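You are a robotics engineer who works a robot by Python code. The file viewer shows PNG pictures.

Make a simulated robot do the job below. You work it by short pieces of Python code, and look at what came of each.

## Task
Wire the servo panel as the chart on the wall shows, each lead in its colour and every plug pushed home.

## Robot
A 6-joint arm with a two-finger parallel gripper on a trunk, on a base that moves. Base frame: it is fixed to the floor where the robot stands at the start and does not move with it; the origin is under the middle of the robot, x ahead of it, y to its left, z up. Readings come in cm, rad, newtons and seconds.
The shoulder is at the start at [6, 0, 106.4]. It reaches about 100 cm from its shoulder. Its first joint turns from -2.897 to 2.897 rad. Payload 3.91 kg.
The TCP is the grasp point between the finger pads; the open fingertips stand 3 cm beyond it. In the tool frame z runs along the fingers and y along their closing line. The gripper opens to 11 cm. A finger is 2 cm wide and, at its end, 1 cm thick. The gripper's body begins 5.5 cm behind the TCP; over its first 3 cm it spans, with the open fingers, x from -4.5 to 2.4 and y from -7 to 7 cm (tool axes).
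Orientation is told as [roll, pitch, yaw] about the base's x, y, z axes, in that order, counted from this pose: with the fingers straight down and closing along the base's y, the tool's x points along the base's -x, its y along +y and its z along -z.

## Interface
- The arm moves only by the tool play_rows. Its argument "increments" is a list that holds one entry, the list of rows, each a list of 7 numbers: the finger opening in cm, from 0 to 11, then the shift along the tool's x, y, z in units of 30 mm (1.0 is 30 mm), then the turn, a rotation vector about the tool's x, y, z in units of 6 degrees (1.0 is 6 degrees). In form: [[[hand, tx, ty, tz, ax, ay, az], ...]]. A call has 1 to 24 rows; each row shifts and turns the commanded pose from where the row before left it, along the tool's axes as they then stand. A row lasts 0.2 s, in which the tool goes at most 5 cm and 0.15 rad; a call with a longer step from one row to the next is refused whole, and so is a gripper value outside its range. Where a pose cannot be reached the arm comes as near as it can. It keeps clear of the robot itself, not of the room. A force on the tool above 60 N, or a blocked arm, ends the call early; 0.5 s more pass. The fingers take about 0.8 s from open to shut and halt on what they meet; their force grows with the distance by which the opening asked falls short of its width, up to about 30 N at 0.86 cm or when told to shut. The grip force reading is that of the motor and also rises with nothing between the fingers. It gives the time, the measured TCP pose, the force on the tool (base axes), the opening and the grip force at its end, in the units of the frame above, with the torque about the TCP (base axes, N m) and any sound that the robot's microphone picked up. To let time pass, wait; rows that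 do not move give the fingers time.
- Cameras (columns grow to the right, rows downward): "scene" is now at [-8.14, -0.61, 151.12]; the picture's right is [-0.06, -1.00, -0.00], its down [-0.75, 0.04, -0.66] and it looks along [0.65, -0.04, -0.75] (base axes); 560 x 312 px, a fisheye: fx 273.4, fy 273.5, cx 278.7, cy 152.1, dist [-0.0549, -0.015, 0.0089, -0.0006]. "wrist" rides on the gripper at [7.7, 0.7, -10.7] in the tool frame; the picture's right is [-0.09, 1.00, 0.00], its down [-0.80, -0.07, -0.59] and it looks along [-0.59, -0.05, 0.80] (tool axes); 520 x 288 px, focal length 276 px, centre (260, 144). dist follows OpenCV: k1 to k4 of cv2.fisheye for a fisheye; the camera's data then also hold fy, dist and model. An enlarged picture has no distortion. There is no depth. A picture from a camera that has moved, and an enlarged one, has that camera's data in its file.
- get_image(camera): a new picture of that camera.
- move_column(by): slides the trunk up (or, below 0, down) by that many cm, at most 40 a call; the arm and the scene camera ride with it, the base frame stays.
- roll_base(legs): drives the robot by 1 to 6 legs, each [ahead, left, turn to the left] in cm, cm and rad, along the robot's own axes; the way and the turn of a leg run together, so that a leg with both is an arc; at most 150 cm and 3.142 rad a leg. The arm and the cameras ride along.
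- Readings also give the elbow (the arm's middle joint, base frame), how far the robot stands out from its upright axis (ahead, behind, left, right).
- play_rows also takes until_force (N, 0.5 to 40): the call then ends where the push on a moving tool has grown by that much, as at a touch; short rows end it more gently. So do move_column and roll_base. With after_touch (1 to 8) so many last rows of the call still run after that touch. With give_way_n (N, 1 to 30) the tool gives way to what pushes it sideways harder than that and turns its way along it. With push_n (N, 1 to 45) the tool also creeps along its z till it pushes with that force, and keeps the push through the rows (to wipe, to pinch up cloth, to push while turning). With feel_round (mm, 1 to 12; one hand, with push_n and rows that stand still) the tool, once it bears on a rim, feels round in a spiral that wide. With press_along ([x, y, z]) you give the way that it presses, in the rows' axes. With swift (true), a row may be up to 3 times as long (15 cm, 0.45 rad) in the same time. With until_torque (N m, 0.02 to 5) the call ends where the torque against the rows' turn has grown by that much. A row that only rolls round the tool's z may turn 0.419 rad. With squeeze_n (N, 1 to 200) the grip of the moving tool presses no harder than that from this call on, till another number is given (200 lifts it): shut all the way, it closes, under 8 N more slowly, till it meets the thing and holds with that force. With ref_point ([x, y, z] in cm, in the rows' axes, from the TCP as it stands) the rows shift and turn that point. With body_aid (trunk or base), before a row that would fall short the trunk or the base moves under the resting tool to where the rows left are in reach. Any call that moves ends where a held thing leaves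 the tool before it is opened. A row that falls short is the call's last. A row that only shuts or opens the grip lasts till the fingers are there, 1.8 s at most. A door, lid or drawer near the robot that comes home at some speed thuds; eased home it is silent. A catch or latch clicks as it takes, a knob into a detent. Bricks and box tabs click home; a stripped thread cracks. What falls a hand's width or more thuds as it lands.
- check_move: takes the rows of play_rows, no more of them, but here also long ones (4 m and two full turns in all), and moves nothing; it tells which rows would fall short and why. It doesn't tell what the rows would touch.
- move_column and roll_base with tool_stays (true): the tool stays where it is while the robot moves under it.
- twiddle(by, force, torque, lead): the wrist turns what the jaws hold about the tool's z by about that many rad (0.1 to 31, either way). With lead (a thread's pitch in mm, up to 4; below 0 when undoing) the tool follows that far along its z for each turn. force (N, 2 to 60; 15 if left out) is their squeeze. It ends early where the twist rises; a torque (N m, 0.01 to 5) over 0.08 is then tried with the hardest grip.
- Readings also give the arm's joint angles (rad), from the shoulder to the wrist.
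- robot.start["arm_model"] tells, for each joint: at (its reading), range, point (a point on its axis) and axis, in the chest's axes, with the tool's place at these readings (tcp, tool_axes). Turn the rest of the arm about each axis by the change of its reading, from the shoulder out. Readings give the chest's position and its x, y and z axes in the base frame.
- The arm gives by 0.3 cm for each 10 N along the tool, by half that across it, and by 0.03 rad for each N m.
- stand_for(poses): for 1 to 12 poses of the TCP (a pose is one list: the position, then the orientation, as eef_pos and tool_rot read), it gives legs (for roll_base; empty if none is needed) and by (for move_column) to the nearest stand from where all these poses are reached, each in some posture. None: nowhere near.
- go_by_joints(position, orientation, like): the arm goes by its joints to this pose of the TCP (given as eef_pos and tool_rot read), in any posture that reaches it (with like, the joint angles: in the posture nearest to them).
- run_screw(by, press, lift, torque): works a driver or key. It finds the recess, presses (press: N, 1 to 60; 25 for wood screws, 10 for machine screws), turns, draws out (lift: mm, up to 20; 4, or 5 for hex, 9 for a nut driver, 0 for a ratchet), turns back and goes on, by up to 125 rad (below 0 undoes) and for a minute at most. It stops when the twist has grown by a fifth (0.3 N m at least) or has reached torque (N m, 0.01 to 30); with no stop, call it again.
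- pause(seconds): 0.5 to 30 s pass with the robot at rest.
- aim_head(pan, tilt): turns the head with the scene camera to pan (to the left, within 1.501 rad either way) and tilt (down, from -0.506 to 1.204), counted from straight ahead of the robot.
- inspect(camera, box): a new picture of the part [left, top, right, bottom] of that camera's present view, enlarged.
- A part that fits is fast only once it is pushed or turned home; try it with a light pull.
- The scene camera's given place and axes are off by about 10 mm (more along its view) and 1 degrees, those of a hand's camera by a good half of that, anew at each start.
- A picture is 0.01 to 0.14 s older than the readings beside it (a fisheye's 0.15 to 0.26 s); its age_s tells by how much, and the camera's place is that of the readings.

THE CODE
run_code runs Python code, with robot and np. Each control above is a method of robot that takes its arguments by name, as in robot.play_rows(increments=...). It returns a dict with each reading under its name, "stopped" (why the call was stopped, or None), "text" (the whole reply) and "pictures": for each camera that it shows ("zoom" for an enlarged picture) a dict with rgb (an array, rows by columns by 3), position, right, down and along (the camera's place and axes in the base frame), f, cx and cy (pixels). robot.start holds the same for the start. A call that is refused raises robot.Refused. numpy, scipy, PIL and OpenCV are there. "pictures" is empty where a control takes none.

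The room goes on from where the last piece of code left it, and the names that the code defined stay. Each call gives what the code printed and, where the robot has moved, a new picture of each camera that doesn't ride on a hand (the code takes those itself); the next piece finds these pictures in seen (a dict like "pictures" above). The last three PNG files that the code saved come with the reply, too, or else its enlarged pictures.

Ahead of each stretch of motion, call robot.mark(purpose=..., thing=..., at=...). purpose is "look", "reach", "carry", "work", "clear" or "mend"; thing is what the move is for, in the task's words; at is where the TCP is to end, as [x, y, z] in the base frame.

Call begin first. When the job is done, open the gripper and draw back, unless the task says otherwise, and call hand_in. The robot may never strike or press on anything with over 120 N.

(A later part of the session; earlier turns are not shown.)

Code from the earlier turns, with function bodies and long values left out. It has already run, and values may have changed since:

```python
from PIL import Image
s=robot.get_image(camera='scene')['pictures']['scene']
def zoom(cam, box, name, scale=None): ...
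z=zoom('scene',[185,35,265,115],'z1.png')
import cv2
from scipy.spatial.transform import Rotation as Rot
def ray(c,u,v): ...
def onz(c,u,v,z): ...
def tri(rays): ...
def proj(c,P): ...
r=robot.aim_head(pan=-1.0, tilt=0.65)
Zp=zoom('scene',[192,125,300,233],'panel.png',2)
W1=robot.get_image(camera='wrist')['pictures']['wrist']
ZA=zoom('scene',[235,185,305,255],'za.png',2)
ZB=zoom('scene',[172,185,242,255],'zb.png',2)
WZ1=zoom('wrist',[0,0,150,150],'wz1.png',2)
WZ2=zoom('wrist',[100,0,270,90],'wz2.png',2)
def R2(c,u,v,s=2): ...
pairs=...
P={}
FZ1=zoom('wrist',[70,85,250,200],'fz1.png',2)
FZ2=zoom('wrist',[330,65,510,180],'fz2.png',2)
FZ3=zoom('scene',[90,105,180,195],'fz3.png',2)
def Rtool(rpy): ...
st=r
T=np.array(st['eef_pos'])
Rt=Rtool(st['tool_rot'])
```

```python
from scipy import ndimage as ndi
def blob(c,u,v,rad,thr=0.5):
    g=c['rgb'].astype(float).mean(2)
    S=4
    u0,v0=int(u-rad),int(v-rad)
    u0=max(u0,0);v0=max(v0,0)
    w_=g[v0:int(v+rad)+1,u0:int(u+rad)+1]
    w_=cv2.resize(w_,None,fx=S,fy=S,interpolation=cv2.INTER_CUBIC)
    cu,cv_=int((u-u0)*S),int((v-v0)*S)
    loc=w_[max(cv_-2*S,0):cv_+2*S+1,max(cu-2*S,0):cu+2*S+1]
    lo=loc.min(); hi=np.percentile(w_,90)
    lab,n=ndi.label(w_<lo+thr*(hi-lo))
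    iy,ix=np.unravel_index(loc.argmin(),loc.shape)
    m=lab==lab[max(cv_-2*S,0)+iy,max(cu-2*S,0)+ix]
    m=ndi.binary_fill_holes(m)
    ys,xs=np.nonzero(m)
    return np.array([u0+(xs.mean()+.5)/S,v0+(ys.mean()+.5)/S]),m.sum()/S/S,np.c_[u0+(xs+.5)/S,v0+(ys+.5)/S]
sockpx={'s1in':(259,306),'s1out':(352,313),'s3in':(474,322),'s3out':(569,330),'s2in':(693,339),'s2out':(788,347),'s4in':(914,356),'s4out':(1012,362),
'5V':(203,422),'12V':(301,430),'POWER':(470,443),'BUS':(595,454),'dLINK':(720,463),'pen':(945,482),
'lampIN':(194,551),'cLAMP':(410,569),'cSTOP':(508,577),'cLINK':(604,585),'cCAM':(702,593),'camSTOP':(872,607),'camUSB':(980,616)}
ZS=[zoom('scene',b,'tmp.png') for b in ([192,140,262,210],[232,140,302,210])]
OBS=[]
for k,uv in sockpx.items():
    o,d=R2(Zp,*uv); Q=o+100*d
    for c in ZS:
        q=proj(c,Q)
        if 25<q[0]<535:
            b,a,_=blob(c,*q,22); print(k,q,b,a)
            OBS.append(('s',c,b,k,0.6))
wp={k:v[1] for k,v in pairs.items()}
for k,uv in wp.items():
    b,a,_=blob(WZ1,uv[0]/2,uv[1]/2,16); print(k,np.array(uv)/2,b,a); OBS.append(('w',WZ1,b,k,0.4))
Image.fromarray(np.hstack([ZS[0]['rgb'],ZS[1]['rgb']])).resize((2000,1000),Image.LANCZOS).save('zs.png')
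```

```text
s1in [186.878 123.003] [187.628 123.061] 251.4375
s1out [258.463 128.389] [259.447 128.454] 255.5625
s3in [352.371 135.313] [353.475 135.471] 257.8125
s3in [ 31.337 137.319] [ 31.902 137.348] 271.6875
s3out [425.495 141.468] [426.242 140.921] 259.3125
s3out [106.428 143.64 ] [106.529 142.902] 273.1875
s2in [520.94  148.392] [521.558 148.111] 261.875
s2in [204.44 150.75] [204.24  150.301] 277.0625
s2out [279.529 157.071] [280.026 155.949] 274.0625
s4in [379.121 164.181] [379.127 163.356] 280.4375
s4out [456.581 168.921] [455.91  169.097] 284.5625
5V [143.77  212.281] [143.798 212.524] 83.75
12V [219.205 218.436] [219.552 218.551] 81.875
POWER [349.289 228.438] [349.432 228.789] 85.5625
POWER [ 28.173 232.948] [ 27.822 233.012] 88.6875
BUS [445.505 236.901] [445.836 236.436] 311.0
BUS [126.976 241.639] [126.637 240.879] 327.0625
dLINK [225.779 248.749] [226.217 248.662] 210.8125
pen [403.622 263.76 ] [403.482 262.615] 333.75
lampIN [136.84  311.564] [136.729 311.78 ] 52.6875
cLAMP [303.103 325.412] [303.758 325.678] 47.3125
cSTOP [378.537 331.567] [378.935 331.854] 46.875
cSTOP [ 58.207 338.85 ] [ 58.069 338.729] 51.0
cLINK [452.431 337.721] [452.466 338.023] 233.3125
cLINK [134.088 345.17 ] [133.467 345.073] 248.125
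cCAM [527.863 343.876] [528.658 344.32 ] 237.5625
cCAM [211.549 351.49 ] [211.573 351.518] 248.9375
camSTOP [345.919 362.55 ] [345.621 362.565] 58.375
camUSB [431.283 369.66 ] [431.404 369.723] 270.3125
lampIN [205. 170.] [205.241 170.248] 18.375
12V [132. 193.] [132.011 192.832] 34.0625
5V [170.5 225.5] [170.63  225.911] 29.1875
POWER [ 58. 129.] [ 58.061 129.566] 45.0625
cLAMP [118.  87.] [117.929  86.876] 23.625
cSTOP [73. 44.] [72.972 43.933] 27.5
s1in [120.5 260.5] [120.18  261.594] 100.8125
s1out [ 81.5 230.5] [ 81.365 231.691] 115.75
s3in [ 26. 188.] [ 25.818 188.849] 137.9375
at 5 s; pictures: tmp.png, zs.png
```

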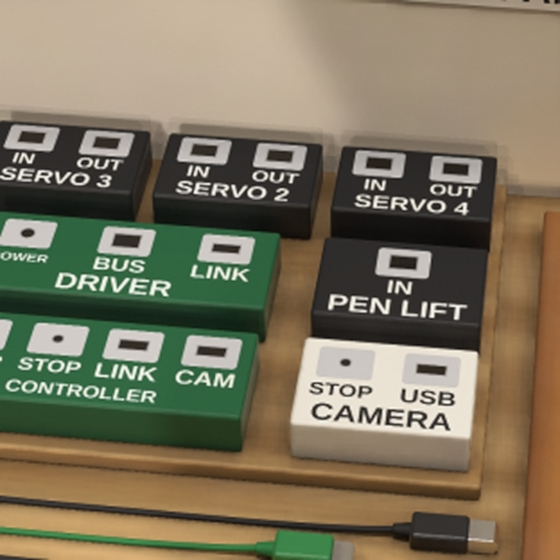

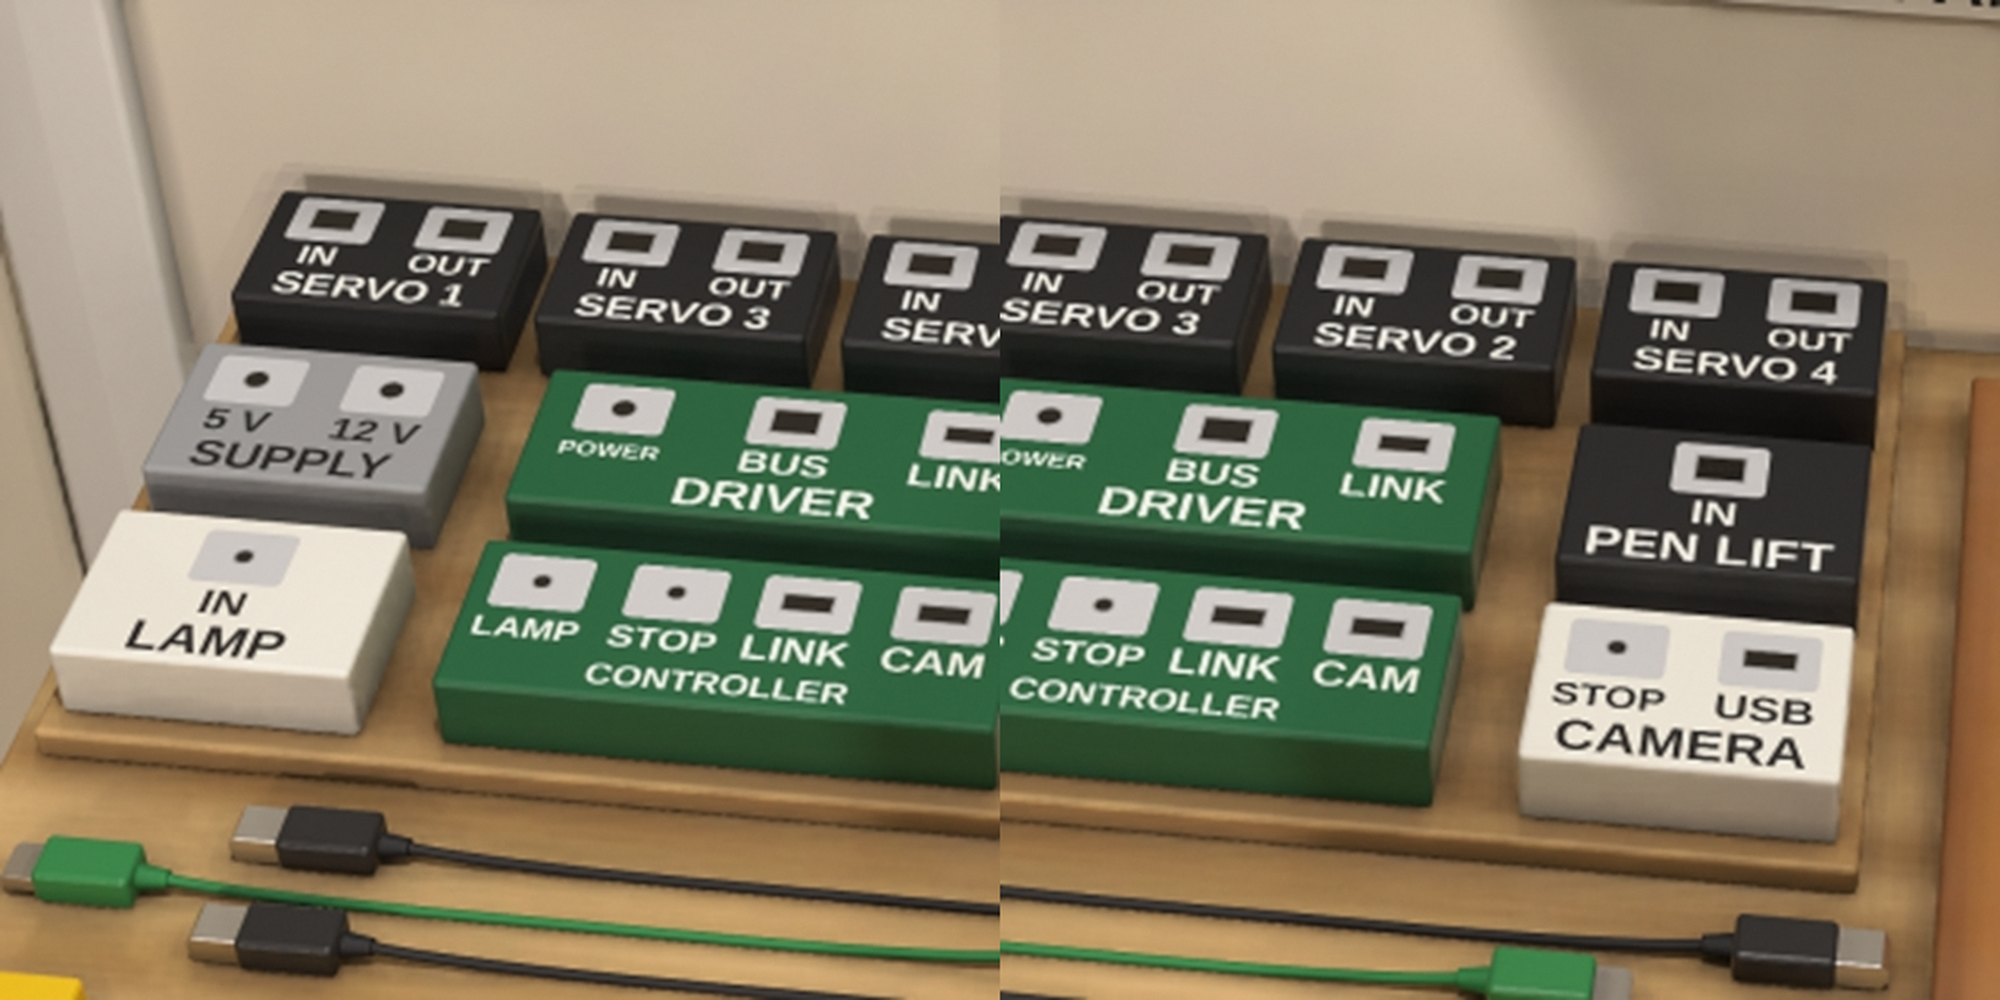

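```python
from scipy.optimize import least_squares
rows={0:['s1in','s1out','s3in','s3out','s2in','s2out','s4in','s4out'],1:['5V','12V','POWER','BUS','dLINK','pen'],2:['lampIN','cLAMP','cSTOP','cLINK','cCAM','camSTOP','camUSB']}
rowof={k:i for i,l in rows.items() for k in l}
def camR(c):
    M=np.array([c['right'],c['down'],c['along']],float).T
    U,_,Vt=np.linalg.svd(M); return U@Vt
# nominal wrist camera in the tool frame
CW_R=Rt.T@camR(W1); CW_p=Rt.T@(W1['position']-T)
def toolof(c):
    R=camR(c)@CW_R.T; return np.array(c['position'])-R@CW_p, R
CAL={'w':np.zeros(6),'s':np.zeros(6)}
def fix(c,kind,cal=None):
    k=(cal or CAL)[kind]; R=camR(c); d=dict(c)
    d['position']=np.array(c['position'])+R@k[:3]
    R=R@Rot.from_rotvec(k[3:]).as_matrix()
    d['right'],d['down'],d['along']=R.T
    return d
TP1=(T.copy(),Rt.copy())
# tool-frame observations: (kind, cam, px, name, sigma, toolpose)
TOBS=[('w',FZ1,(591,66),'f+-',1),('w',FZ1,(634,206),'f--',1),('w',FZ2,(316,81),'f++',1),('w',FZ2,(288,232),'f-+',1),
('s',FZ3,(941,686),'f+-',1.5),('s',FZ3,(897,660),'f--',1.5),('s',FZ3,(554,927),'f++',1.5),
('w',W1,(214,429),'sc0',0.5),('w',W1,(368,420),'sc1',0.5),('w',W1,(767,396),'sc2',0.5),('w',W1,(939,386),'sc3',0.5),
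('s',FZ3,(838,440),'sc0',1),('s',FZ3,(763,480),'sc1',1),('s',FZ3,(564,582),'sc2',1),('s',FZ3,(474,629),'sc3',1)]
TOBS=[(a,b,np.array(c)/2,d,e,TP1) for a,b,c,d,e in TOBS]
LOBS=[('w',FZ1,(345,536),1,-1),('w',FZ1,(508,522),-1,-1),('w',FZ2,(668,528),1,1),('w',FZ2,(478,539),-1,1)]
FREE={'corner':[('s',ZB,(30,868)),('w',WZ2,(994,128))],'ytip':[('s',ZB,(311,388)),('w',WZ2,(551,370))],'rtip':[('s',ZB,(176,698)),('w',WZ2,(812,166))],
 'board':[('s',ZB,(426,120)),('w',WZ1,(585,340))],'lampbot':[('s',ZB,(748,118)),('w',WZ1,(418,193))]}
names=list(sockpx)
def E(th): return np.array([[np.cos(th),-np.sin(th),0],[np.sin(th),np.cos(th),0],[0,0,1]])
def unpack(x):
    cal={'w':x[0:6],'s':x[6:12]}; th,zs=x[12:14]; re=x[14:17]; e2=dict(zip(names,x[17:38])); g=x[38:45]
    fr={k:x[45+3*i:48+3*i] for i,k in enumerate(FREE)}
    return cal,th,zs,re,e2,g,fr
def res(x):
    cal,th,zs,re,e2,g,fr=unpack(x); o=[]; B=E(th)
    cache={}
    def F(c,k):
        if id(c) not in cache: cache[id(c)]=fix(c,k,cal)
        return cache[id(c)]
    for k,c,px,n,sg in OBS:
        o+=list((proj(F(c,k),B@[re[rowof[n]],e2[n],zs])-px)/sg)
    dy,hw,zt,sx,sz,sa,sb=g
    tp={'f+-':[hw,-5.5-dy,zt],'f--':[-hw,-5.5-dy,zt],'f++':[hw,5.5+dy,zt],'f-+':[-hw,5.5+dy,zt],'sc0':[sx,-sa,sz],'sc1':[sx,-sb,sz],'sc2':[sx,sb,sz],'sc3':[sx,sa,sz]}
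    for k,c,px,n,sg,(t,R) in TOBS:
        o+=list((proj(F(c,k),t+R@tp[n])-px)/sg)
    for k,c,px,a,b in LOBS:
        t,R=TP1; q0=proj(F(c,k),t+R@[a*hw,b*(5.5+dy),3]); q1=proj(F(c,k),t+R@[a*hw,b*(5.5+dy),-2]); d=(q1-q0)/np.linalg.norm(q1-q0); e=np.array(px)/2-q0
        o.append((d[0]*e[1]-d[1]*e[0])/2.5)
    for n,l in FREE.items():
        for k,c,px in l: o+=list((proj(F(c,k),fr[n])-np.array(px)/2)/1.5)
    o+=list(cal['w'][:3]/0.5)+list(cal['w'][3:]/0.01)+list(cal['s'][:3]/1.0)+list(cal['s'][3:]/0.017)
    o+=[(dy-0.03)/0.06,(hw-1)/0.04,(zt-3)/0.04]
    return np.array(o)
x0=np.r_[np.zeros(12),-0.5,85,103,96,89,np.full(21,55.),0,1,3,2.4,-6,5,2.5,np.tile([100,25,83],len(FREE))]
sol=least_squares(res,x0,loss='soft_l1'); X=sol.x
cal,th,zs,re,e2,g,fr=unpack(X)
sd=np.sqrt(np.diag(np.linalg.inv(sol.jac.T@sol.jac)))
print('cost',sol.cost,len(sol.fun)); print(cal); print(sd[:17]); print(th,zs,re,g); print({k:round(v,2) for k,v in e2.items()})
for k,v in fr.items(): print(k,E(th).T@v)
print(np.round(sol.fun,1))
```

```text
cost 9.20345897496296 145
{'w': array([-0.704,  0.143, -0.194, -0.009, -0.003,  0.001]), 's': array([ 0.118,  0.318,  1.62 , -0.002, -0.003, -0.01 ])}
[0.02  0.073 0.19  0.004 0.002 0.001 0.427 0.252 0.745 0.002 0.002 0.003 0.005 0.412 0.616 0.532 0.455]
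-0.5047192573494755 83.33855861930152 [104.892  97.388  90.191] [ 0.072  0.952  3.     2.362 -6.345  4.572  2.517]
{'s1in': np.float64(70.09), 's1out': np.float64(66.09), 's3in': np.float64(60.9), 's3out': np.float64(56.91), 's2in': np.float64(51.72), 's2out': np.float64(47.74), 's4in': np.float64(42.55), 's4out': np.float64(38.56), '5V': np.float64(70.07), '12V': np.float64(66.07), 'POWER': np.float64(59.29), 'BUS': np.float64(54.3), 'dLINK': np.float64(49.33), 'pen': np.float64(40.55), 'lampIN': np.float64(68.06), 'cLAMP': np.float64(59.77), 'cSTOP': np.float64(56.08), 'cLINK': np.float64(52.49), 'cCAM': np.float64(48.8), 'camSTOP': np.float64(42.53), 'camUSB': np.float64(38.55)}
corner [63.523 73.48  79.878]
ytip [76.671 72.231 80.507]
rtip [67.701 71.753 80.508]
board [85.194 72.423 81.118]
lampbot [86.241 63.994 81.112]
[-0.1  0.1 -0.1  0.  -0.3 -0.   0.6  0.2 -0.6 -0.1  0.5  0.2 -0.7 -0.3  0.7 -0.   0.  -0.1  0.  -0.1  0.  -0.1 -0.2  0.1 -0.1 -0.  -0.4 -0.2  0.4  0.3 -0.6
 -0.3  0.6  0.1 -0.   0.1 -0.   0.  -0.1 -0.1 -0.2 -0.2 -0.4 -0.2  0.5  0.5 -0.5 -0.4  0.5  0.3 -0.7 -0.4  0.6  0.3 -0.   0.3 -0.   0.2 -0.2  0.  -0.1 -0.
 -0.1 -0.1 -0.1  0.2 -0.2 -0.  -0.   0.1  0.  -0.1  0.  -0.1  0.2  0.1 -0.2 -0.3  0.3 -0.  -0.6 -0.1  0.5  0.5 -0.7 -0.1 -0.3  0.6 -0.  -0.2  0.4  0.2 -0.1
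  0.  -0.3  0.1  0.3 -0.3 -0.  -0.2  0.2 -0.7 -0.1  0.4  0.3  0.2 -0.8 -0.4 -0.4  0.1 -0.2  0.  -0.2 -0.1  0.4 -0.2  0.5  0.   0.7 -0.2  0.9  0.2  0.1 -0.1
  0.3 -0.   0.  -0.   0.  -0.  -1.4  0.3 -0.4 -0.9 -0.3  0.1  0.1  0.3  1.6 -0.1 -0.2 -0.6  0.7 -1.2  0. ]
at 5 s; pictures: none, as the robot has not moved
```

```python
CAL=cal; TH=th; B=E(TH); ZSK=zs
SOCK={k:np.array([re[rowof[k]],e2[k],zs]) for k in names}
def toB(p): return B.T@np.array(p,float)
def toW(p): return B@np.array(p,float)
za=fix(ZA,'s'); zb_=fix(ZB,'s'); wz2=fix(WZ2,'w'); wz1=fix(WZ1,'w')
def bz(c,u,v,z,s=2): return toB(onz(c,u/s,v/s,z))
def crop(c,box,k,name):
    im=Image.fromarray(c['rgb']).crop(box); im.resize((im.width*k,im.height*k),Image.BICUBIC).save(name)
WZ3=zoom('wrist',[150,5,230,50],'wz3.png',2); wz3=fix(WZ3,'w')
crop(ZA,(170,310,430,550),5,'c1.png')
for nm,uv in [('wall',(1060,385))]: print(nm,bz(fix(Zp,'s'),*uv,80))
for uv in [(938,1050),(1003,5)]: print('woodboard',bz(za,*uv,80 if uv[1]>500 else 81.5))
print('board corner',bz(za,900,260,81.2),bz(za,900,280,80))
print('camera box',bz(za,540,135,83.35),bz(za,884,162,83.35))
zp=fix(Zp,'s')
for nm,uvs in {'s1':[(222,286),(412,299),(385,378),(186,360)],'supply':[(161,397),(365,410),(335,500),(122,483)],'lamp':[(106,519),(315,534),(274,638),(54,620)],'driver':[(420,415),(790,443),(772,540),(386,508)],'ctrl':[(371,541),(762,571),(743,675),(332,643)],'s4':[(868,334),(1063,349),(1055,432),(855,414)]}.items():
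    print(nm,[bz(zp,*uv,83.35)[:2].round(2).tolist() for uv in uvs])
```

```text
wall [107.682  36.611  80.   ]
woodboard [65.644 33.729 80.   ]
woodboard [93.619 33.88  81.5  ]
board corner [85.127 35.875 81.2  ] [85.583 35.861 80.   ]
camera box [86.1   44.523 83.35 ] [86.173 36.403 83.35 ]
s1 [[106.03, 72.09], [106.1, 63.91], [100.9, 63.65], [101.07, 72.0]]
supply [[98.69, 72.23], [98.86, 63.92], [93.55, 63.62], [93.54, 72.02]]
lamp [[91.51, 71.92], [91.62, 63.83], [86.13, 63.74], [86.09, 71.92]]
driver [[98.82, 61.67], [98.86, 46.82], [93.29, 46.69], [93.34, 61.56]]
ctrl [[91.49, 61.64], [91.59, 46.81], [86.27, 46.67], [86.13, 61.6]]
s4 [[106.01, 44.6], [105.97, 36.52], [100.73, 36.51], [100.9, 44.5]]
at 5 s; pictures: wz3.png, c1.png
```

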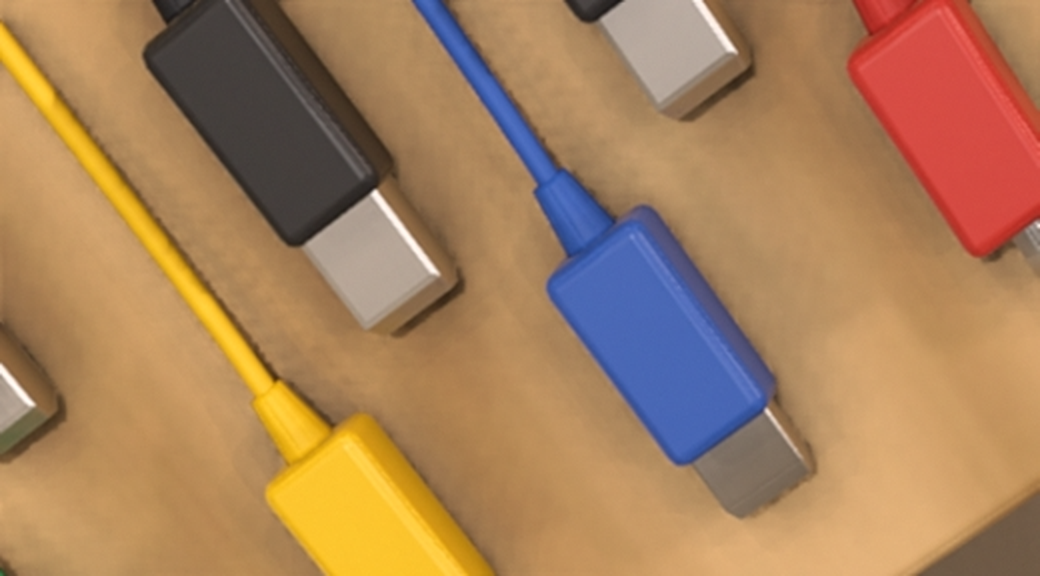

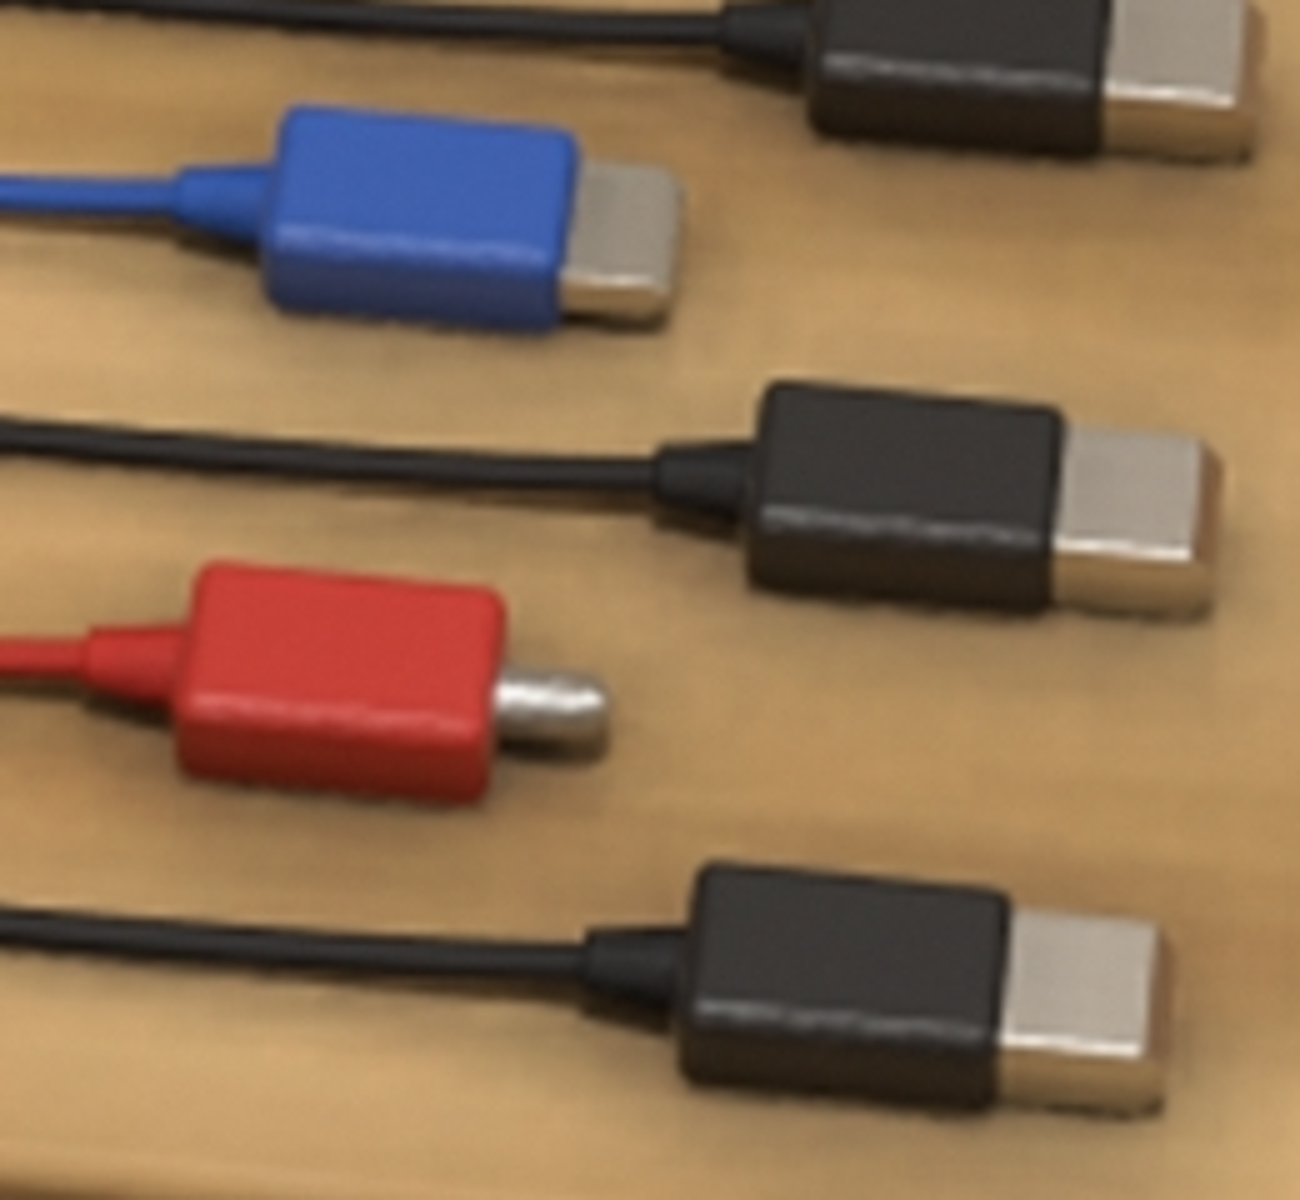

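```python
def c1(u,v,z): return toB(onz(za,170+u/5,310+v/5,z))
for H in (1.0,1.1,1.2):
    print(H,[c1(*uv,79.95+H)[:2].round(2).tolist() for uv in [(198,560),(508,585),(182,705),(495,728)]],[c1(*uv,79.95)[:2].round(2).tolist() for uv in [(178,778),(488,805)]])
print('black',[c1(*uv,81)[:2].round(2).tolist() for uv in [(700,860),(1012,888),(683,1005),(998,1030)]],[c1(*uv,79.95)[:2].round(2).tolist() for uv in [(680,1085),(994,1113)]])
print('black tip',[c1(*uv,80.9)[:2].round(2).tolist() for uv in [(1012,910),(1160,920),(1000,1040),(1145,1050),(1178,930)]],c1(1165,1112,80.1))
print('blue tip',[c1(*uv,80.75)[:2].round(2).tolist() for uv in [(580,160),(685,168),(562,275),(675,283)]])
print('red tip',c1(612,715,80.5),c1(550,670,80.5),c1(550,762,80.5),'relief',c1(85,655,80.5), 'cable',c1(40,636,80.5),c1(40,676,80.5))
print('wrist blue',[bz(wz3,*uv,81)[:2].round(2).tolist() for uv in [(545,288),(640,215),(770,400),(680,468)]],'tip',[bz(wz3,*uv,80.75)[:2].round(2).tolist() for uv in [(695,463),(763,412),(735,517),(808,468)]])
print('wrist black',[bz(wz3,*uv,81)[:2].round(2).tolist() for uv in [(142,55),(378,180),(292,248)]],'tip',[bz(wz3,*uv,80.9)[:2].round(2).tolist() for uv in [(304,243),(380,188),(364,328),(444,275)]])
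Lpx={'k5':(721,224),'green':(477,256),'k4':(681,324),'yellow':(414,393),'k3':(554,482),'blue':(344,541),'k2':(490,637),'red':(268,702),'k1':(419,806)}
Rpx={'k5':(825,343),'green':(566,378),'k4':(813,456),'yellow':(538,536),'k3':(724,638),'blue':(508,706),'k2':(702,817),'red':(477,892),'k1':(678,1014)}
PL={}
for k in Lpx:
    PL[k+'L']=bz(zb_,*Lpx[k],80.5); PL[k+'R']=bz(za,*Rpx[k],80.5)
    print(k,PL[k+'L'],PL[k+'R'],np.linalg.norm(PL[k+'L']-PL[k+'R']).round(2))
for k in ['s1in','BUS','dLINK','cCAM','POWER','cLAMP']:
    for c in ZS[:1]:
        cc=fix(c,'s'); q=proj(cc,toW(SOCK[k]))
        if q[0]>540: continue
        b,a,pts=blob(c,*q,22); Q=np.array([toB(onz(cc,*p_,ZSK)) for p_ in pts]); print(k,(Q.std(0)*12**.5).round(2),(Q.std(0)*4).round(2))
```

```text
1.0 [[68.46, 44.55], [68.52, 42.0], [67.12, 44.46], [67.2, 41.92]] [[67.1, 44.53], [67.14, 41.99]]
1.1 [[68.39, 44.54], [68.45, 41.99], [67.06, 44.45], [67.13, 41.91]] [[67.1, 44.53], [67.14, 41.99]]
1.2 [[68.33, 44.52], [68.38, 41.98], [66.99, 44.43], [67.07, 41.9]] [[67.1, 44.53], [67.14, 41.99]]
black [[66.18, 40.13], [66.21, 37.64], [64.9, 40.11], [64.97, 37.63]] [[64.86, 40.13], [64.9, 37.64]]
black tip [[66.08, 37.63], [66.13, 36.45], [64.95, 37.61], [64.99, 36.47], [66.06, 36.31]] [64.968 36.294 80.1  ]
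blue tip [[72.81, 42.0], [72.84, 41.1], [71.65, 41.99], [71.68, 41.04]]
red tip [67.717 41.048 80.5  ] [68.07  41.604 80.5  ] [67.234 41.489 80.5  ] relief [67.776 45.389 80.5  ] cable [67.909 45.785 80.5  ] [67.543 45.719 80.5  ]
wrist blue [[72.9, 68.39], [71.43, 68.36], [71.45, 70.81], [72.88, 70.86]] tip [[72.77, 70.94], [71.68, 70.91], [72.76, 71.71], [71.63, 71.73]]
wrist black [[75.12, 64.01], [73.76, 66.44], [75.12, 66.46]] tip [[75.0, 66.5], [73.83, 66.52], [75.05, 67.59], [73.85, 67.65]]
k5 [83.057 63.827 80.5  ] [83.01  37.449 80.5  ] 26.38
green [81.276 69.711 80.5  ] [81.285 43.287 80.5  ] 26.42
k4 [79.687 63.813 80.5  ] [79.686 37.441 80.5  ] 26.37
yellow [76.793 69.669 80.5  ] [76.77  43.295 80.5  ] 26.37
k3 [74.556 65.317 80.5  ] [74.54  38.923 80.5  ] 26.39
blue [72.311 69.673 80.5  ] [72.289 43.3   80.5  ] 26.37
k2 [70.092 65.282 80.5  ] [70.056 38.912 80.5  ] 26.37
red [67.819 69.674 80.5  ] [67.786 43.269 80.5  ] 26.41
k1 [65.612 65.274 80.5  ] [65.531 38.897 80.5  ] 26.38
s1in [0.91 1.31 0.  ] [1.05 1.51 0.  ]
BUS [0.92 1.31 0.  ] [1.06 1.52 0.  ]
cCAM [0.57 1.33 0.  ] [0.66 1.53 0.  ]
POWER [0.57 0.57 0.  ] [0.65 0.66 0.  ]
cLAMP [0.39 0.39 0.  ] [0.45 0.46 0.  ]
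at 5 s; pictures: none, as the robot has not moved
```

```python
def trace(c,e1a,e1b,e2a,e2b,sel):
    out=[]
    for y in np.arange(e2a,e2b,1.0):
        e1=np.interp(y,[37,70],[e1b,e1a])
        zz=np.linspace(79.7,81.1,71)
        px=np.array([proj(c,toW([e1,y,z_])) for z_ in zz])
        if px.min()<1 or px.max()>558: continue
        col=np.stack([ndi.map_coordinates(c['rgb'][...,i].astype(float),[px[:,1]-.5,px[:,0]-.5],order=1) for i in range(3)],1)
        w_=sel(col); w_=np.clip(w_-0.5*(w_.max()+np.median(np.r_[w_[:5],w_[-5:]])),0,None)
        out.append((round(y,1),round(float((w_*zz).sum()/w_.sum()),2)))
    return out
print([ (float(a),b) for a,b in trace(za,72.311,72.289,45.6,57,lambda c:c[:,2]-c[:,0])])
print([ (float(a),b) for a,b in trace(zb_,72.311,72.289,55.4,68,lambda c:c[:,2]-c[:,0])])
AM=robot.start['arm_model']
JI=[0,1,3,4,5,6]
JP=np.array(AM['point'])[JI]; JA=np.array(AM['axis'])[JI]; JA/=np.linalg.norm(JA,axis=1)[:,None]; J0=np.array(AM['at'])[JI]; JR=np.array(AM['range'])[JI]
TCP0=np.array(AM['tcp']); RT0=np.array(AM['tool_axes']).T
def fk(q,full=False):
    R=np.eye(3); t=np.zeros(3); ps=[];ax=[]
    for i in range(6):
        ps.append(R@JP[i]+t); ax.append(R@JA[i])
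        Ri=Rot.from_rotvec(JA[i]*(q[i]-J0[i])).as_matrix()
        t=R@(JP[i]-Ri@JP[i])+t; R=R@Ri
    p_=R@TCP0+t
    return (p_,R@RT0,np.array(ps),np.array(ax)) if full else (p_,R@RT0)
def ik(p_,R_,q):
    q=np.array(q,float)
    for it in range(100):
        a,Ra,ps,ax=fk(q,True)
        e=np.r_[(p_-a)/30,Rot.from_matrix(R_@Ra.T).as_rotvec()]
        if np.linalg.norm(e)<1e-4: return q,True
        J=np.r_[np.cross(ax,a-ps).T/30,ax.T]
        dq=J.T@np.linalg.solve(J@J.T+1e-4*np.eye(6),e)
        q+=dq*min(1,0.2/np.abs(dq).max())
    return q,False
CH_p=np.array(st['chest position']); CH_R=np.array(st['chest axes']).T
qn=np.array(st['joint angles'])[JI]
a,Ra=fk(qn); print(CH_p+CH_R@a, T, Rot.from_matrix((CH_R@Ra).T@Rt).magnitude())
print('chest',toB(CH_p),'shoulder',toB(CH_p+CH_R@JP[1]),'tcp',toB(T))
import importlib; print(importlib.util.find_spec('numba'))
```

```text
[(45.6, 80.39), (46.6, 80.27), (47.6, 80.19), (48.6, 80.14), (49.6, 80.1), (50.6, 80.07), (51.6, 80.05), (52.6, 80.05), (53.6, 80.04)]
[(55.4, 80.07), (56.4, 80.07), (57.4, 80.07), (58.4, 80.07), (59.4, 80.07), (60.4, 80.07), (61.4, 80.07), (62.4, 80.09), (63.4, 80.11), (64.4, 80.16), (65.4, 80.2), (66.4, 80.29), (67.4, 80.41)]
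[ 88.719  32.78  113.939] [ 88.68  32.73 113.9 ] 0.0031894147866474453
chest [ 18.154  48.267 106.36 ] shoulder [ 20.765  53.602 106.376] tcp [ 61.796  71.531 113.9  ]
None
at 5 s; pictures: none, as the robot has not moved
```

```python
def unit(v): v=np.array(v,float); return v/np.linalg.norm(v)
def Rgrip(a,n,al):
    a=unit(a); n=unit(np.array(n)-np.dot(n,a)*a); al=np.radians(al)
    z_=np.cos(al)*a-np.sin(al)*n; x_=np.sin(al)*a+np.cos(al)*n
    return np.c_[x_,np.cross(z_,x_),z_]
UP=np.array([0,0,1.]); E1=np.array([1.,0,0]); E2=np.array([0,1.,0])
def ikB(tip,R,q,dz=0,ch=None):
    # tip: fingertip centre in bench frame
    cp,cR=ch or (CH_p,CH_R)
    p_=toW(np.array(tip)-3*R[:,2])
    return ik(cR.T@(p_-cp-[0,0,dz]),cR.T@B@R,q)
def hd(deg): return np.array([np.cos(np.radians(deg)),np.sin(np.radians(deg)),0])
tests={'k5R':([83,37.4,80.8],Rgrip(-E2,UP,47)),'k1R':([65.5,39,80.8],Rgrip(-E2,UP,47)),'redL':([67.8,69.7,80.8],Rgrip(E2,UP,47)),
's1in':([104.9,70,84.3],Rgrip(-UP,-E1,47)),'s4out':([104.9,38.6,84.3],Rgrip(-UP,-E1,47)),'s2in':([104.9,52,84.3],Rgrip(-UP,-E1,47)),'s2in_hi':([100,52,110],Rgrip(-UP,-E1,47)),'cLINK':([90.2,52,84.3],Rgrip(-UP,-E1,47)),
'2ndL':([96,58,84.1],Rgrip(E2,UP,47)),'2ndL30':([96,58,84.1],Rgrip(hd(120),UP,47)),'2ndR':([96,50,84.1],Rgrip(-E2,UP,47)),'2ndR30':([96,48,84.1],Rgrip(hd(-120),UP,47)),'2ndR45':([89,48,84.1],Rgrip(hd(-135),UP,47)),'hiR':([96,50,112],Rgrip(-E2,UP,47))}
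for dz in (0,-15,-25):
    print('dz',dz)
    for k,(t,R) in tests.items():
        q,ok=ikB(t,R,[1.1,.8,.8,0,1,0],dz); print('  ',k,ok,q.round(2))
```

```text
dz 0
   k5R True [ 1.04  1.23  1.22 -0.94  1.01 -0.86]
   k1R True [ 1.02  1.04  1.85 -1.23  0.8  -0.36]
   redL True [1.03 1.02 1.48 1.04 0.91 0.86]
   s1in True [ 0.82  1.31  0.94 -1.16  0.22  1.34]
   s4out True [ 1.23  1.28  0.77  0.34  0.29 -0.42]
   s2in True [ 1.04  1.27  0.96 -0.46  0.1   0.5 ]
   s2in_hi True [ 1.02  0.82  1.01 -0.12  0.5   0.16]
   cLINK True [ 1.03  1.03  1.38  0.55 -0.11 -0.5 ]
   2ndL True [1.19 1.45 0.29 0.75 1.51 1.39]
   2ndL30 False [ 1.15  1.69 -0.24  0.65  2.05  1.18]
   2ndR True [ 0.87  1.5   0.42 -0.73  1.46 -1.17]
   2ndR30 False [ 0.94  1.78 -0.23 -0.59  2.04 -1.01]
   2ndR45 False [ 0.96  1.69 -0.04 -0.48  2.08 -0.75]
   hiR False [ 0.88  1.32  0.03 -0.77  1.88 -1.56]
dz -15
   k5R True [ 1.03  0.99  1.21 -0.83  1.17 -1.07]
   k1R True [ 0.99  0.7   1.84 -0.95  0.98 -0.75]
   redL True [1.01 0.7  1.51 0.89 1.07 1.16]
   s1in True [ 0.78  1.1   0.86 -0.56  0.45  0.74]
   s4out True [ 1.23  1.07  0.77  0.2   0.49 -0.26]
   s2in True [ 1.03  1.04  0.9  -0.14  0.38  0.18]
   s2in_hi True [ 1.02  0.74  0.71 -0.08  0.87  0.1 ]
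   cLINK False [ 1.03  0.77  1.53 -0.55  0.05  0.6 ]
   2ndL True [1.19 1.27 0.25 0.75 1.67 1.54]
   2ndL30 False [ 1.16  1.5  -0.23  0.7   2.2   1.29]
   2ndR True [ 0.87  1.33  0.38 -0.73  1.63 -1.31]
   2ndR30 False [ 0.94  1.6  -0.22 -0.64  2.18 -1.12]
   2ndR45 False [ 0.96  1.5  -0.02 -0.53  2.23 -0.84]
   hiR False [ 0.88  1.29 -0.26 -0.82  2.12 -1.77]
dz -25
   k5R True [ 1.03  0.86  1.13 -0.78  1.31 -1.23]
   k1R True [ 0.97  0.52  1.75 -0.83  1.16 -0.98]
   redL True [1.   0.53 1.44 0.81 1.22 1.35]
   s1in True [ 0.77  1.    0.73 -0.4   0.65  0.55]
   s4out True [ 1.23  0.98  0.68  0.15  0.67 -0.2 ]
   s2in True [ 1.03  0.94  0.79 -0.1   0.59  0.13]
   s2in_hi True [ 1.02  0.79  0.35 -0.06  1.19  0.08]
   cLINK True [ 1.01  0.62  1.4  -0.22  0.31  0.27]
   2ndL True [1.19 1.22 0.07 0.78 1.83 1.7 ]
   2ndL30 False [ 1.15  1.39 -0.24  0.7   2.3   1.34]
   2ndR True [ 0.88  1.32  0.12 -0.76  1.82 -1.5 ]
   2ndR30 False [ 0.94  1.49 -0.24 -0.66  2.29 -1.18]
   2ndR45 False [ 0.96  1.4  -0.07 -0.56  2.36 -0.91]
   hiR False [ 0.88  1.19 -0.27 -0.79  2.23 -1.77]
at 5 s; pictures: none, as the robot has not moved
```

```python
z0=fix(z,'s')
for k in ['lampIN','5V','12V','cLAMP','s1in','s1out']:
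    q=proj(z0,toW(SOCK[k])); b,a,_=blob(z,*q,12); print(k,q,b,toB(onz(z0,*b,ZSK))-SOCK[k])
s0=fix(s,'s')
for h in (20,30,40,60,90): print(h,onz(s0,650/3,748/3,h),onz(s0,963/3,738/3,h))
def chest(e1,e2,hrel):
    return toW([e1,e2,106.36]),E(TH+hrel)
tests.update({'2ndL':([95.5,58,84.1],Rgrip(E2,UP,47)),'2ndL30':([95.5,67,84.1],Rgrip(hd(120),UP,47)),'2ndL45':([89,58,84.1],Rgrip(hd(135),UP,47)),
 'hiR':([95,40,110],Rgrip(-E2,UP,47)),'camUSB':([90.2,38.6,84.3],Rgrip(-UP,-E1,45)),'BUS':([97.4,54.3,84.3],Rgrip(-UP,-E1,45)),'grR':([80,46,80.8],Rgrip(hd(-110),UP,47))})
for e1_,e2_,dz in ((32,36,-12),(32,36,-22),(32,28,-15)):
    print('stand',e1_,e2_,dz)
    for k,(t,R) in tests.items():
        q,ok=ikB(t,R,[1.5,.8,.8,0,1,0],dz,chest(e1_,e2_,np.pi/2)); print('  ',k,ok,q.round(2))
```

```text
lampIN [350.432 201.231] [348.282 202.639] [-0.26   0.035  0.   ]
5V [377.209 155.313] [375.045 156.599] [-0.261  0.046  0.   ]
12V [418.548 166.223] [416.462 167.607] [-0.27   0.036  0.   ]
cLAMP [439.755 225.813] [437.861 227.327] [-0.26   0.018  0.   ]
s1in [423.96  116.127] [421.748 117.343] [-0.27   0.058  0.   ]
s1out [464.333 126.346] [462.142 127.597] [-0.272  0.057  0.   ]
20 [40.991 27.998 20.   ] [ 41.051 -24.895  20.   ]
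30 [37.265 25.78  30.   ] [ 37.321 -23.035  30.   ]
40 [33.54  23.561 40.   ] [ 33.59  -21.175  40.   ]
60 [26.089 19.124 60.   ] [ 26.13  -17.455  60.   ]
90 [14.912 12.469 90.   ] [ 14.939 -11.875  90.   ]
stand 32 36 -12
   k5R True [ 1.26  0.87  1.59 -0.81  1.12 -0.74]
   k1R True [ 1.07  0.66  2.09 -0.8   0.98 -0.41]
   redL True [1.18 0.64 1.77 1.13 0.77 1.1 ]
   s1in True [ 1.07  1.    1.24 -1.2   0.39  1.53]
   s4out False [ 1.53  0.88  1.43 -0.58  0.02  0.61]
   s2in True [ 1.43  0.9   1.46 -1.89  0.11  1.99]
   s2in_hi True [ 1.26  0.51  1.23 -0.38  0.65  0.53]
   cLINK True [ 1.47  0.68  1.84 -2.79  0.2   2.86]
   2ndL True [1.5  0.98 0.94 0.79 1.27 1.38]
   2ndL30 True [1.35 1.18 0.52 0.71 1.67 1.26]
   2ndR True [ 1.14  1.11  0.91 -0.67  1.51 -0.96]
   2ndR30 True [ 1.22  1.29  0.51 -0.49  1.92 -0.73]
   2ndR45 True [ 1.23  1.16  0.75 -0.32  1.91 -0.45]
   hiR True [ 1.28  0.83  0.72 -0.73  1.79 -1.37]
   2ndL45 True [1.42 1.09 0.74 0.59 1.78 0.92]
   camUSB False [ 1.52  0.64  1.71  0.56 -0.   -0.53]
   BUS True [ 1.39  0.79  1.66 -2.15  0.15  2.28]
   grR True [ 1.13  0.93  1.39 -0.51  1.42 -0.54]
stand 32 36 -22
   k5R True [ 1.26  0.7   1.52 -0.74  1.29 -0.9 ]
   k1R True [ 1.06  0.42  2.01 -0.68  1.23 -0.65]
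   redL True [1.15 0.41 1.72 0.92 0.9  1.43]
   s1in True [ 1.03  0.88  1.13 -0.82  0.54  1.12]
   s4out True [ 1.51  0.73  1.29 -0.14  0.3   0.17]
   s2in True [ 1.3   0.75  1.34 -0.69  0.31  0.85]
   s2in_hi True [ 1.25  0.48  0.97 -0.29  0.92  0.4 ]
   cLINK True [ 1.35  0.49  1.87 -1.69  0.16  1.85]
   2ndL True [1.5  0.86 0.87 0.76 1.41 1.52]
   2ndL30 True [1.35 1.09 0.42 0.74 1.82 1.38]
   2ndR True [ 1.14  1.01  0.82 -0.67  1.66 -1.08]
   2ndR30 True [ 1.23  1.22  0.38 -0.53  2.1  -0.84]
   2ndR45 True [ 1.23  1.07  0.66 -0.35  2.09 -0.52]
   hiR True [ 1.28  0.9   0.32 -0.81  2.02 -1.62]
   2ndL45 True [1.42 0.98 0.65 0.63 1.94 1.03]
   camUSB True [ 1.5   0.46  1.77 -0.36  0.14  0.4 ]
   BUS True [ 1.24  0.63  1.58 -0.92  0.29  1.14]
   grR True [ 1.13  0.79  1.33 -0.5   1.6  -0.64]
stand 32 28 -15
   k5R True [ 1.11  0.85  1.48 -0.69  1.28 -0.74]
   k1R True [ 0.87  0.63  1.95 -0.6   1.18 -0.46]
   redL True [0.99 0.61 1.67 1.07 0.71 1.35]
   s1in True [ 0.94  1.04  1.03 -0.94  0.56  1.32]
   s4out True [ 1.49  0.84  1.48 -1.56  0.06  1.62]
   s2in True [ 1.22  0.89  1.38 -1.24  0.27  1.47]
   s2in_hi True [ 1.12  0.54  1.1  -0.47  0.78  0.66]
   cLINK True [ 1.22  0.66  1.83 -2.06  0.29  2.32]
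   2ndL True [1.37 0.95 0.9  0.79 1.23 1.52]
   2ndL30 True [1.24 1.2  0.4  0.74 1.68 1.41]
   2ndR True [ 1.03  1.16  0.71 -0.63  1.69 -0.97]
   2ndR30 True [ 1.13  1.38  0.23 -0.48  2.13 -0.73]
   2ndR45 True [ 1.13  1.19  0.58 -0.27  2.07 -0.39]
   hiR True [ 1.16  0.92  0.48 -0.75  1.98 -1.39]
   2ndL45 True [1.31 1.08 0.67 0.65 1.79 1.06]
   camUSB False [ 1.62  0.58  1.75 -3.26 -0.02  3.23]
   BUS True [ 1.16  0.78  1.58 -1.45  0.29  1.74]
   grR True [ 1.    0.94  1.25 -0.43  1.59 -0.52]
at 5 s; pictures: none, as the robot has not moved
```

```python
robot.mark(purpose='reach', thing='black lead', at=toW([60.5,76.5,114]).round(1).tolist())
r=robot.roll_base(legs=[[-8.8,-16.5,0.471]])
print(r['text'])
st=r
print(toB(st['chest position']),toB(st['eef_pos']))
```

```text
clock: 7.0
eef_pos: [89.93, 38.07, 113.94]
tool_rot: [0.003, 0.003, 1.067]
ft_force: [0.7, -0.3, -0.2]
ft_torque: [0.04, -0.03, 0.0]
gripper_width: 11.0
gripper_force: 0.1
joint angles: [0.545, 0.367, 0.0, 1.457, 0.0, 1.319, -0.545]
elbow: [57.21, 27.28, 148.47]
trunk travel left (down, up): [-47.9, 6.1]
robot x, y, heading: [45.67, 16.02, 1.067]
stands out: [49.1, 28.0, 28.0, 35.6]
chest position: [45.33, 16.31, 106.4]
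chest axes: [[0.4825, 0.8759, -0.0005], [-0.8759, 0.4825, 0.0009], [0.0011, 0.0, 1.0]]
head pan, tilt: [-1.002, 0.649]
[ 31.791  36.196 106.4  ] [ 60.307  76.81  113.94 ]
at 7 s; pictures: scene
```

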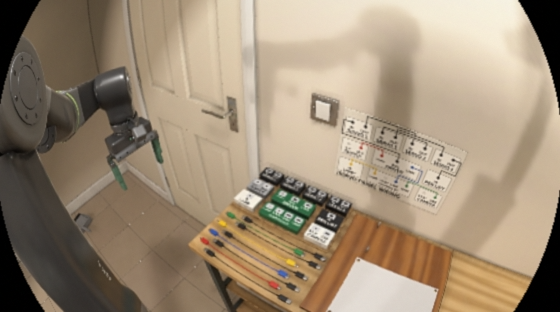

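```python
from scipy.interpolate import CubicSpline, PchipInterpolator
from scipy.spatial.transform import RotationSpline, Slerp
import time
ST={'r':st}
def state(r_=None):
    r_=r_ or ST['r']
    R=B.T@Rtool(r_['tool_rot']); p_=toB(r_['eef_pos'])
    return p_+3*R[:,2],R
def show(r_):
    ST['r']=r_; t,R=state(r_)
    print('t=%.1f tip'%r_['clock'],t.round(2),'z',R[:,2].round(3),'y',R[:,1].round(3),'F',toB(r_['ft_force']).round(1),'w',r_['gripper_width'],'gf',r_['gripper_force'],'q',np.array(r_['joint angles'])[JI].round(2),'stop:',r_['stopped'])
    known=('clock','eef_pos','tool_rot','ft_force','ft_torque','gripper_','joint angles','elbow','trunk travel','robot x','stands out','chest','head pan')
    ex=[l for l in r_['text'].split('\n') if not l.startswith(known)]
    if ex: print('   ',ex)
    return r_
def base_cam(kind): return robot.get_image(camera=kind)['pictures'][kind]
def zoomat(kind,Pb,k=6,base=None):
    c=base or base_cam(kind); cc=fix(c,kind[0]); q=proj(cc,toW(Pb)); H_,W_=c['rgb'].shape[:2]
    w_,h_=(560/k,560/k) if kind=='scene' else (520/k,288/k)
    l=np.clip(q[0]-w_/2,0,W_-w_); t=np.clip(q[1]-h_/2,0,H_-h_)
    return robot.inspect(camera=kind,box=[int(l),int(t),int(l+w_),int(t+h_)])['pictures']['zoom']
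def save(c,name,s=2):
    a=c['rgb'] if isinstance(c,dict) else c
    im=Image.fromarray(a); im.resize((int(im.width*s),int(im.height*s)),Image.BICUBIC).save(name)
SDIM={k:(0.9,1.3) for k in rows[0]+['BUS','pen']}; SDIM.update({k:(0.55,1.3) for k in ['dLINK','cLINK','cCAM','camUSB']}); SDIM.update({k:(0.575,0.575) for k in ['5V','12V','POWER']}); SDIM.update({k:(0.395,0.395) for k in ['lampIN','cLAMP','cSTOP','camSTOP']})
def find_socks(c,kind,ks=None,verbose=True):
    cc=fix(c,kind); out={}; H_,W_=c['rgb'].shape[:2]
    for k in ks or names:
        S_=SOCK[k]; 
        if (toW(S_)-cc['position'])@cc['along']<2: continue
        q=proj(cc,toW(S_)); u=proj(cc,toW(S_+E1))-q; v=proj(cc,toW(S_+E2))-q
        rad=1.15*max(np.abs(u).max(),np.abs(v).max())
        if not(rad<q[0]<W_-rad and rad<q[1]<H_-rad): continue
        try: b,a,_=blob(c,*q,rad)
        except Exception as e: continue
        a0=abs(u[0]*v[1]-u[1]*v[0])*SDIM[k][0]*SDIM[k][1]
        d=toB(onz(cc,*b,ZSK))-S_
        ok=0.72<a/a0<1.25 and np.linalg.norm(d)<0.6
        if verbose: print('  ',k,d[:2].round(2),round(a/a0,2),'' if ok else 'REJ')
        if ok: out[k]=b
    return out
S2=base_cam('scene')
ZS2=[zoomat('scene',[97,61,83.3],7,S2),zoomat('scene',[97,46,83.3],7,S2)]
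for c in ZS2:
    for k,b in find_socks(c,'s').items(): OBS.append(('s',c,b,k,0.7))
def refit():
    global X,CAL,TH,B,ZSK,SOCK,fr
    sol=least_squares(res,X,loss='soft_l1'); X=sol.x
    cal,th,zs,re,e2,g,fr=unpack(X); sd=np.sqrt(np.diag(np.linalg.inv(sol.jac.T@sol.jac)))
    CAL=cal; TH=th; B=E(th); ZSK=zs; SOCK={k:np.array([re[rowof[k]],e2[k],zs]) for k in names}
    print('cost',round(sol.cost,1),len(sol.fun),cal,'th',round(th,4),'zs',round(zs,3),re,'s2in',SOCK['s2in'],toW(SOCK['s2in']),'sd',sd[12:17],g)
    return sol
sol=refit()
save(ZS2[0],'a.png'); save(ZS2[1],'b.png')
```

```text
s1in [-0.28  0.06] 1.02 
   s1out [-0.28  0.07] 1.01 
   s3in [-0.27  0.08] 1.02 
   s3out [-0.27  0.08] 1.02 
   s2in [-0.26  0.1 ] 1.02 
   5V [-0.24  0.06] 1.03 
   12V [-0.24  0.07] 1.0 
   POWER [-0.23  0.08] 1.02 
   BUS [-0.23  0.08] 1.03 
   dLINK [-0.22  0.08] 1.08 
   lampIN [-0.2   0.06] 1.14 
   cLAMP [-0.19  0.08] 1.03 
   cSTOP [-0.18  0.08] 1.06 
   cLINK [-0.19  0.08] 1.07 
   cCAM [-0.18  0.09] 1.08 
   s1out [-0.28  0.07] 1.01 
   s3in [-0.27  0.08] 1.01 
   s3out [-0.27  0.08] 1.02 
   s2in [-0.27  0.09] 1.01 
   s2out [-0.26  0.09] 1.02 
   s4in [-0.26  0.11] 1.01 
   s4out [-0.25  0.12] 1.02 
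   POWER [-0.23  0.07] 1.02 
   BUS [-0.22  0.08] 1.02 
   dLINK [-0.21  0.08] 1.08 
   pen [-0.2  0.1] 1.02 
   cSTOP [-0.18  0.08] 1.04 
   cLINK [-0.18  0.07] 1.08 
   cCAM [-0.17  0.09] 1.08 
   camSTOP [-0.16  0.08] 1.13 
   camUSB [-0.16  0.09] 1.11 
cost 12.2 207 {'w': array([-0.713,  0.272, -0.457, -0.003, -0.003,  0.001]), 's': array([ 0.626, -0.12 ,  0.473, -0.006, -0.002, -0.014])} th -0.4983 zs 82.883 [105.835  98.234  90.936] s2in [105.835  50.594  82.883] [117.146  -6.138  82.883] sd [0.002 0.263 0.402 0.35  0.3  ] [ 0.164  0.964  3.002  2.347 -6.518  4.653  2.562]
at 7 s; pictures: a.png, b.png
```

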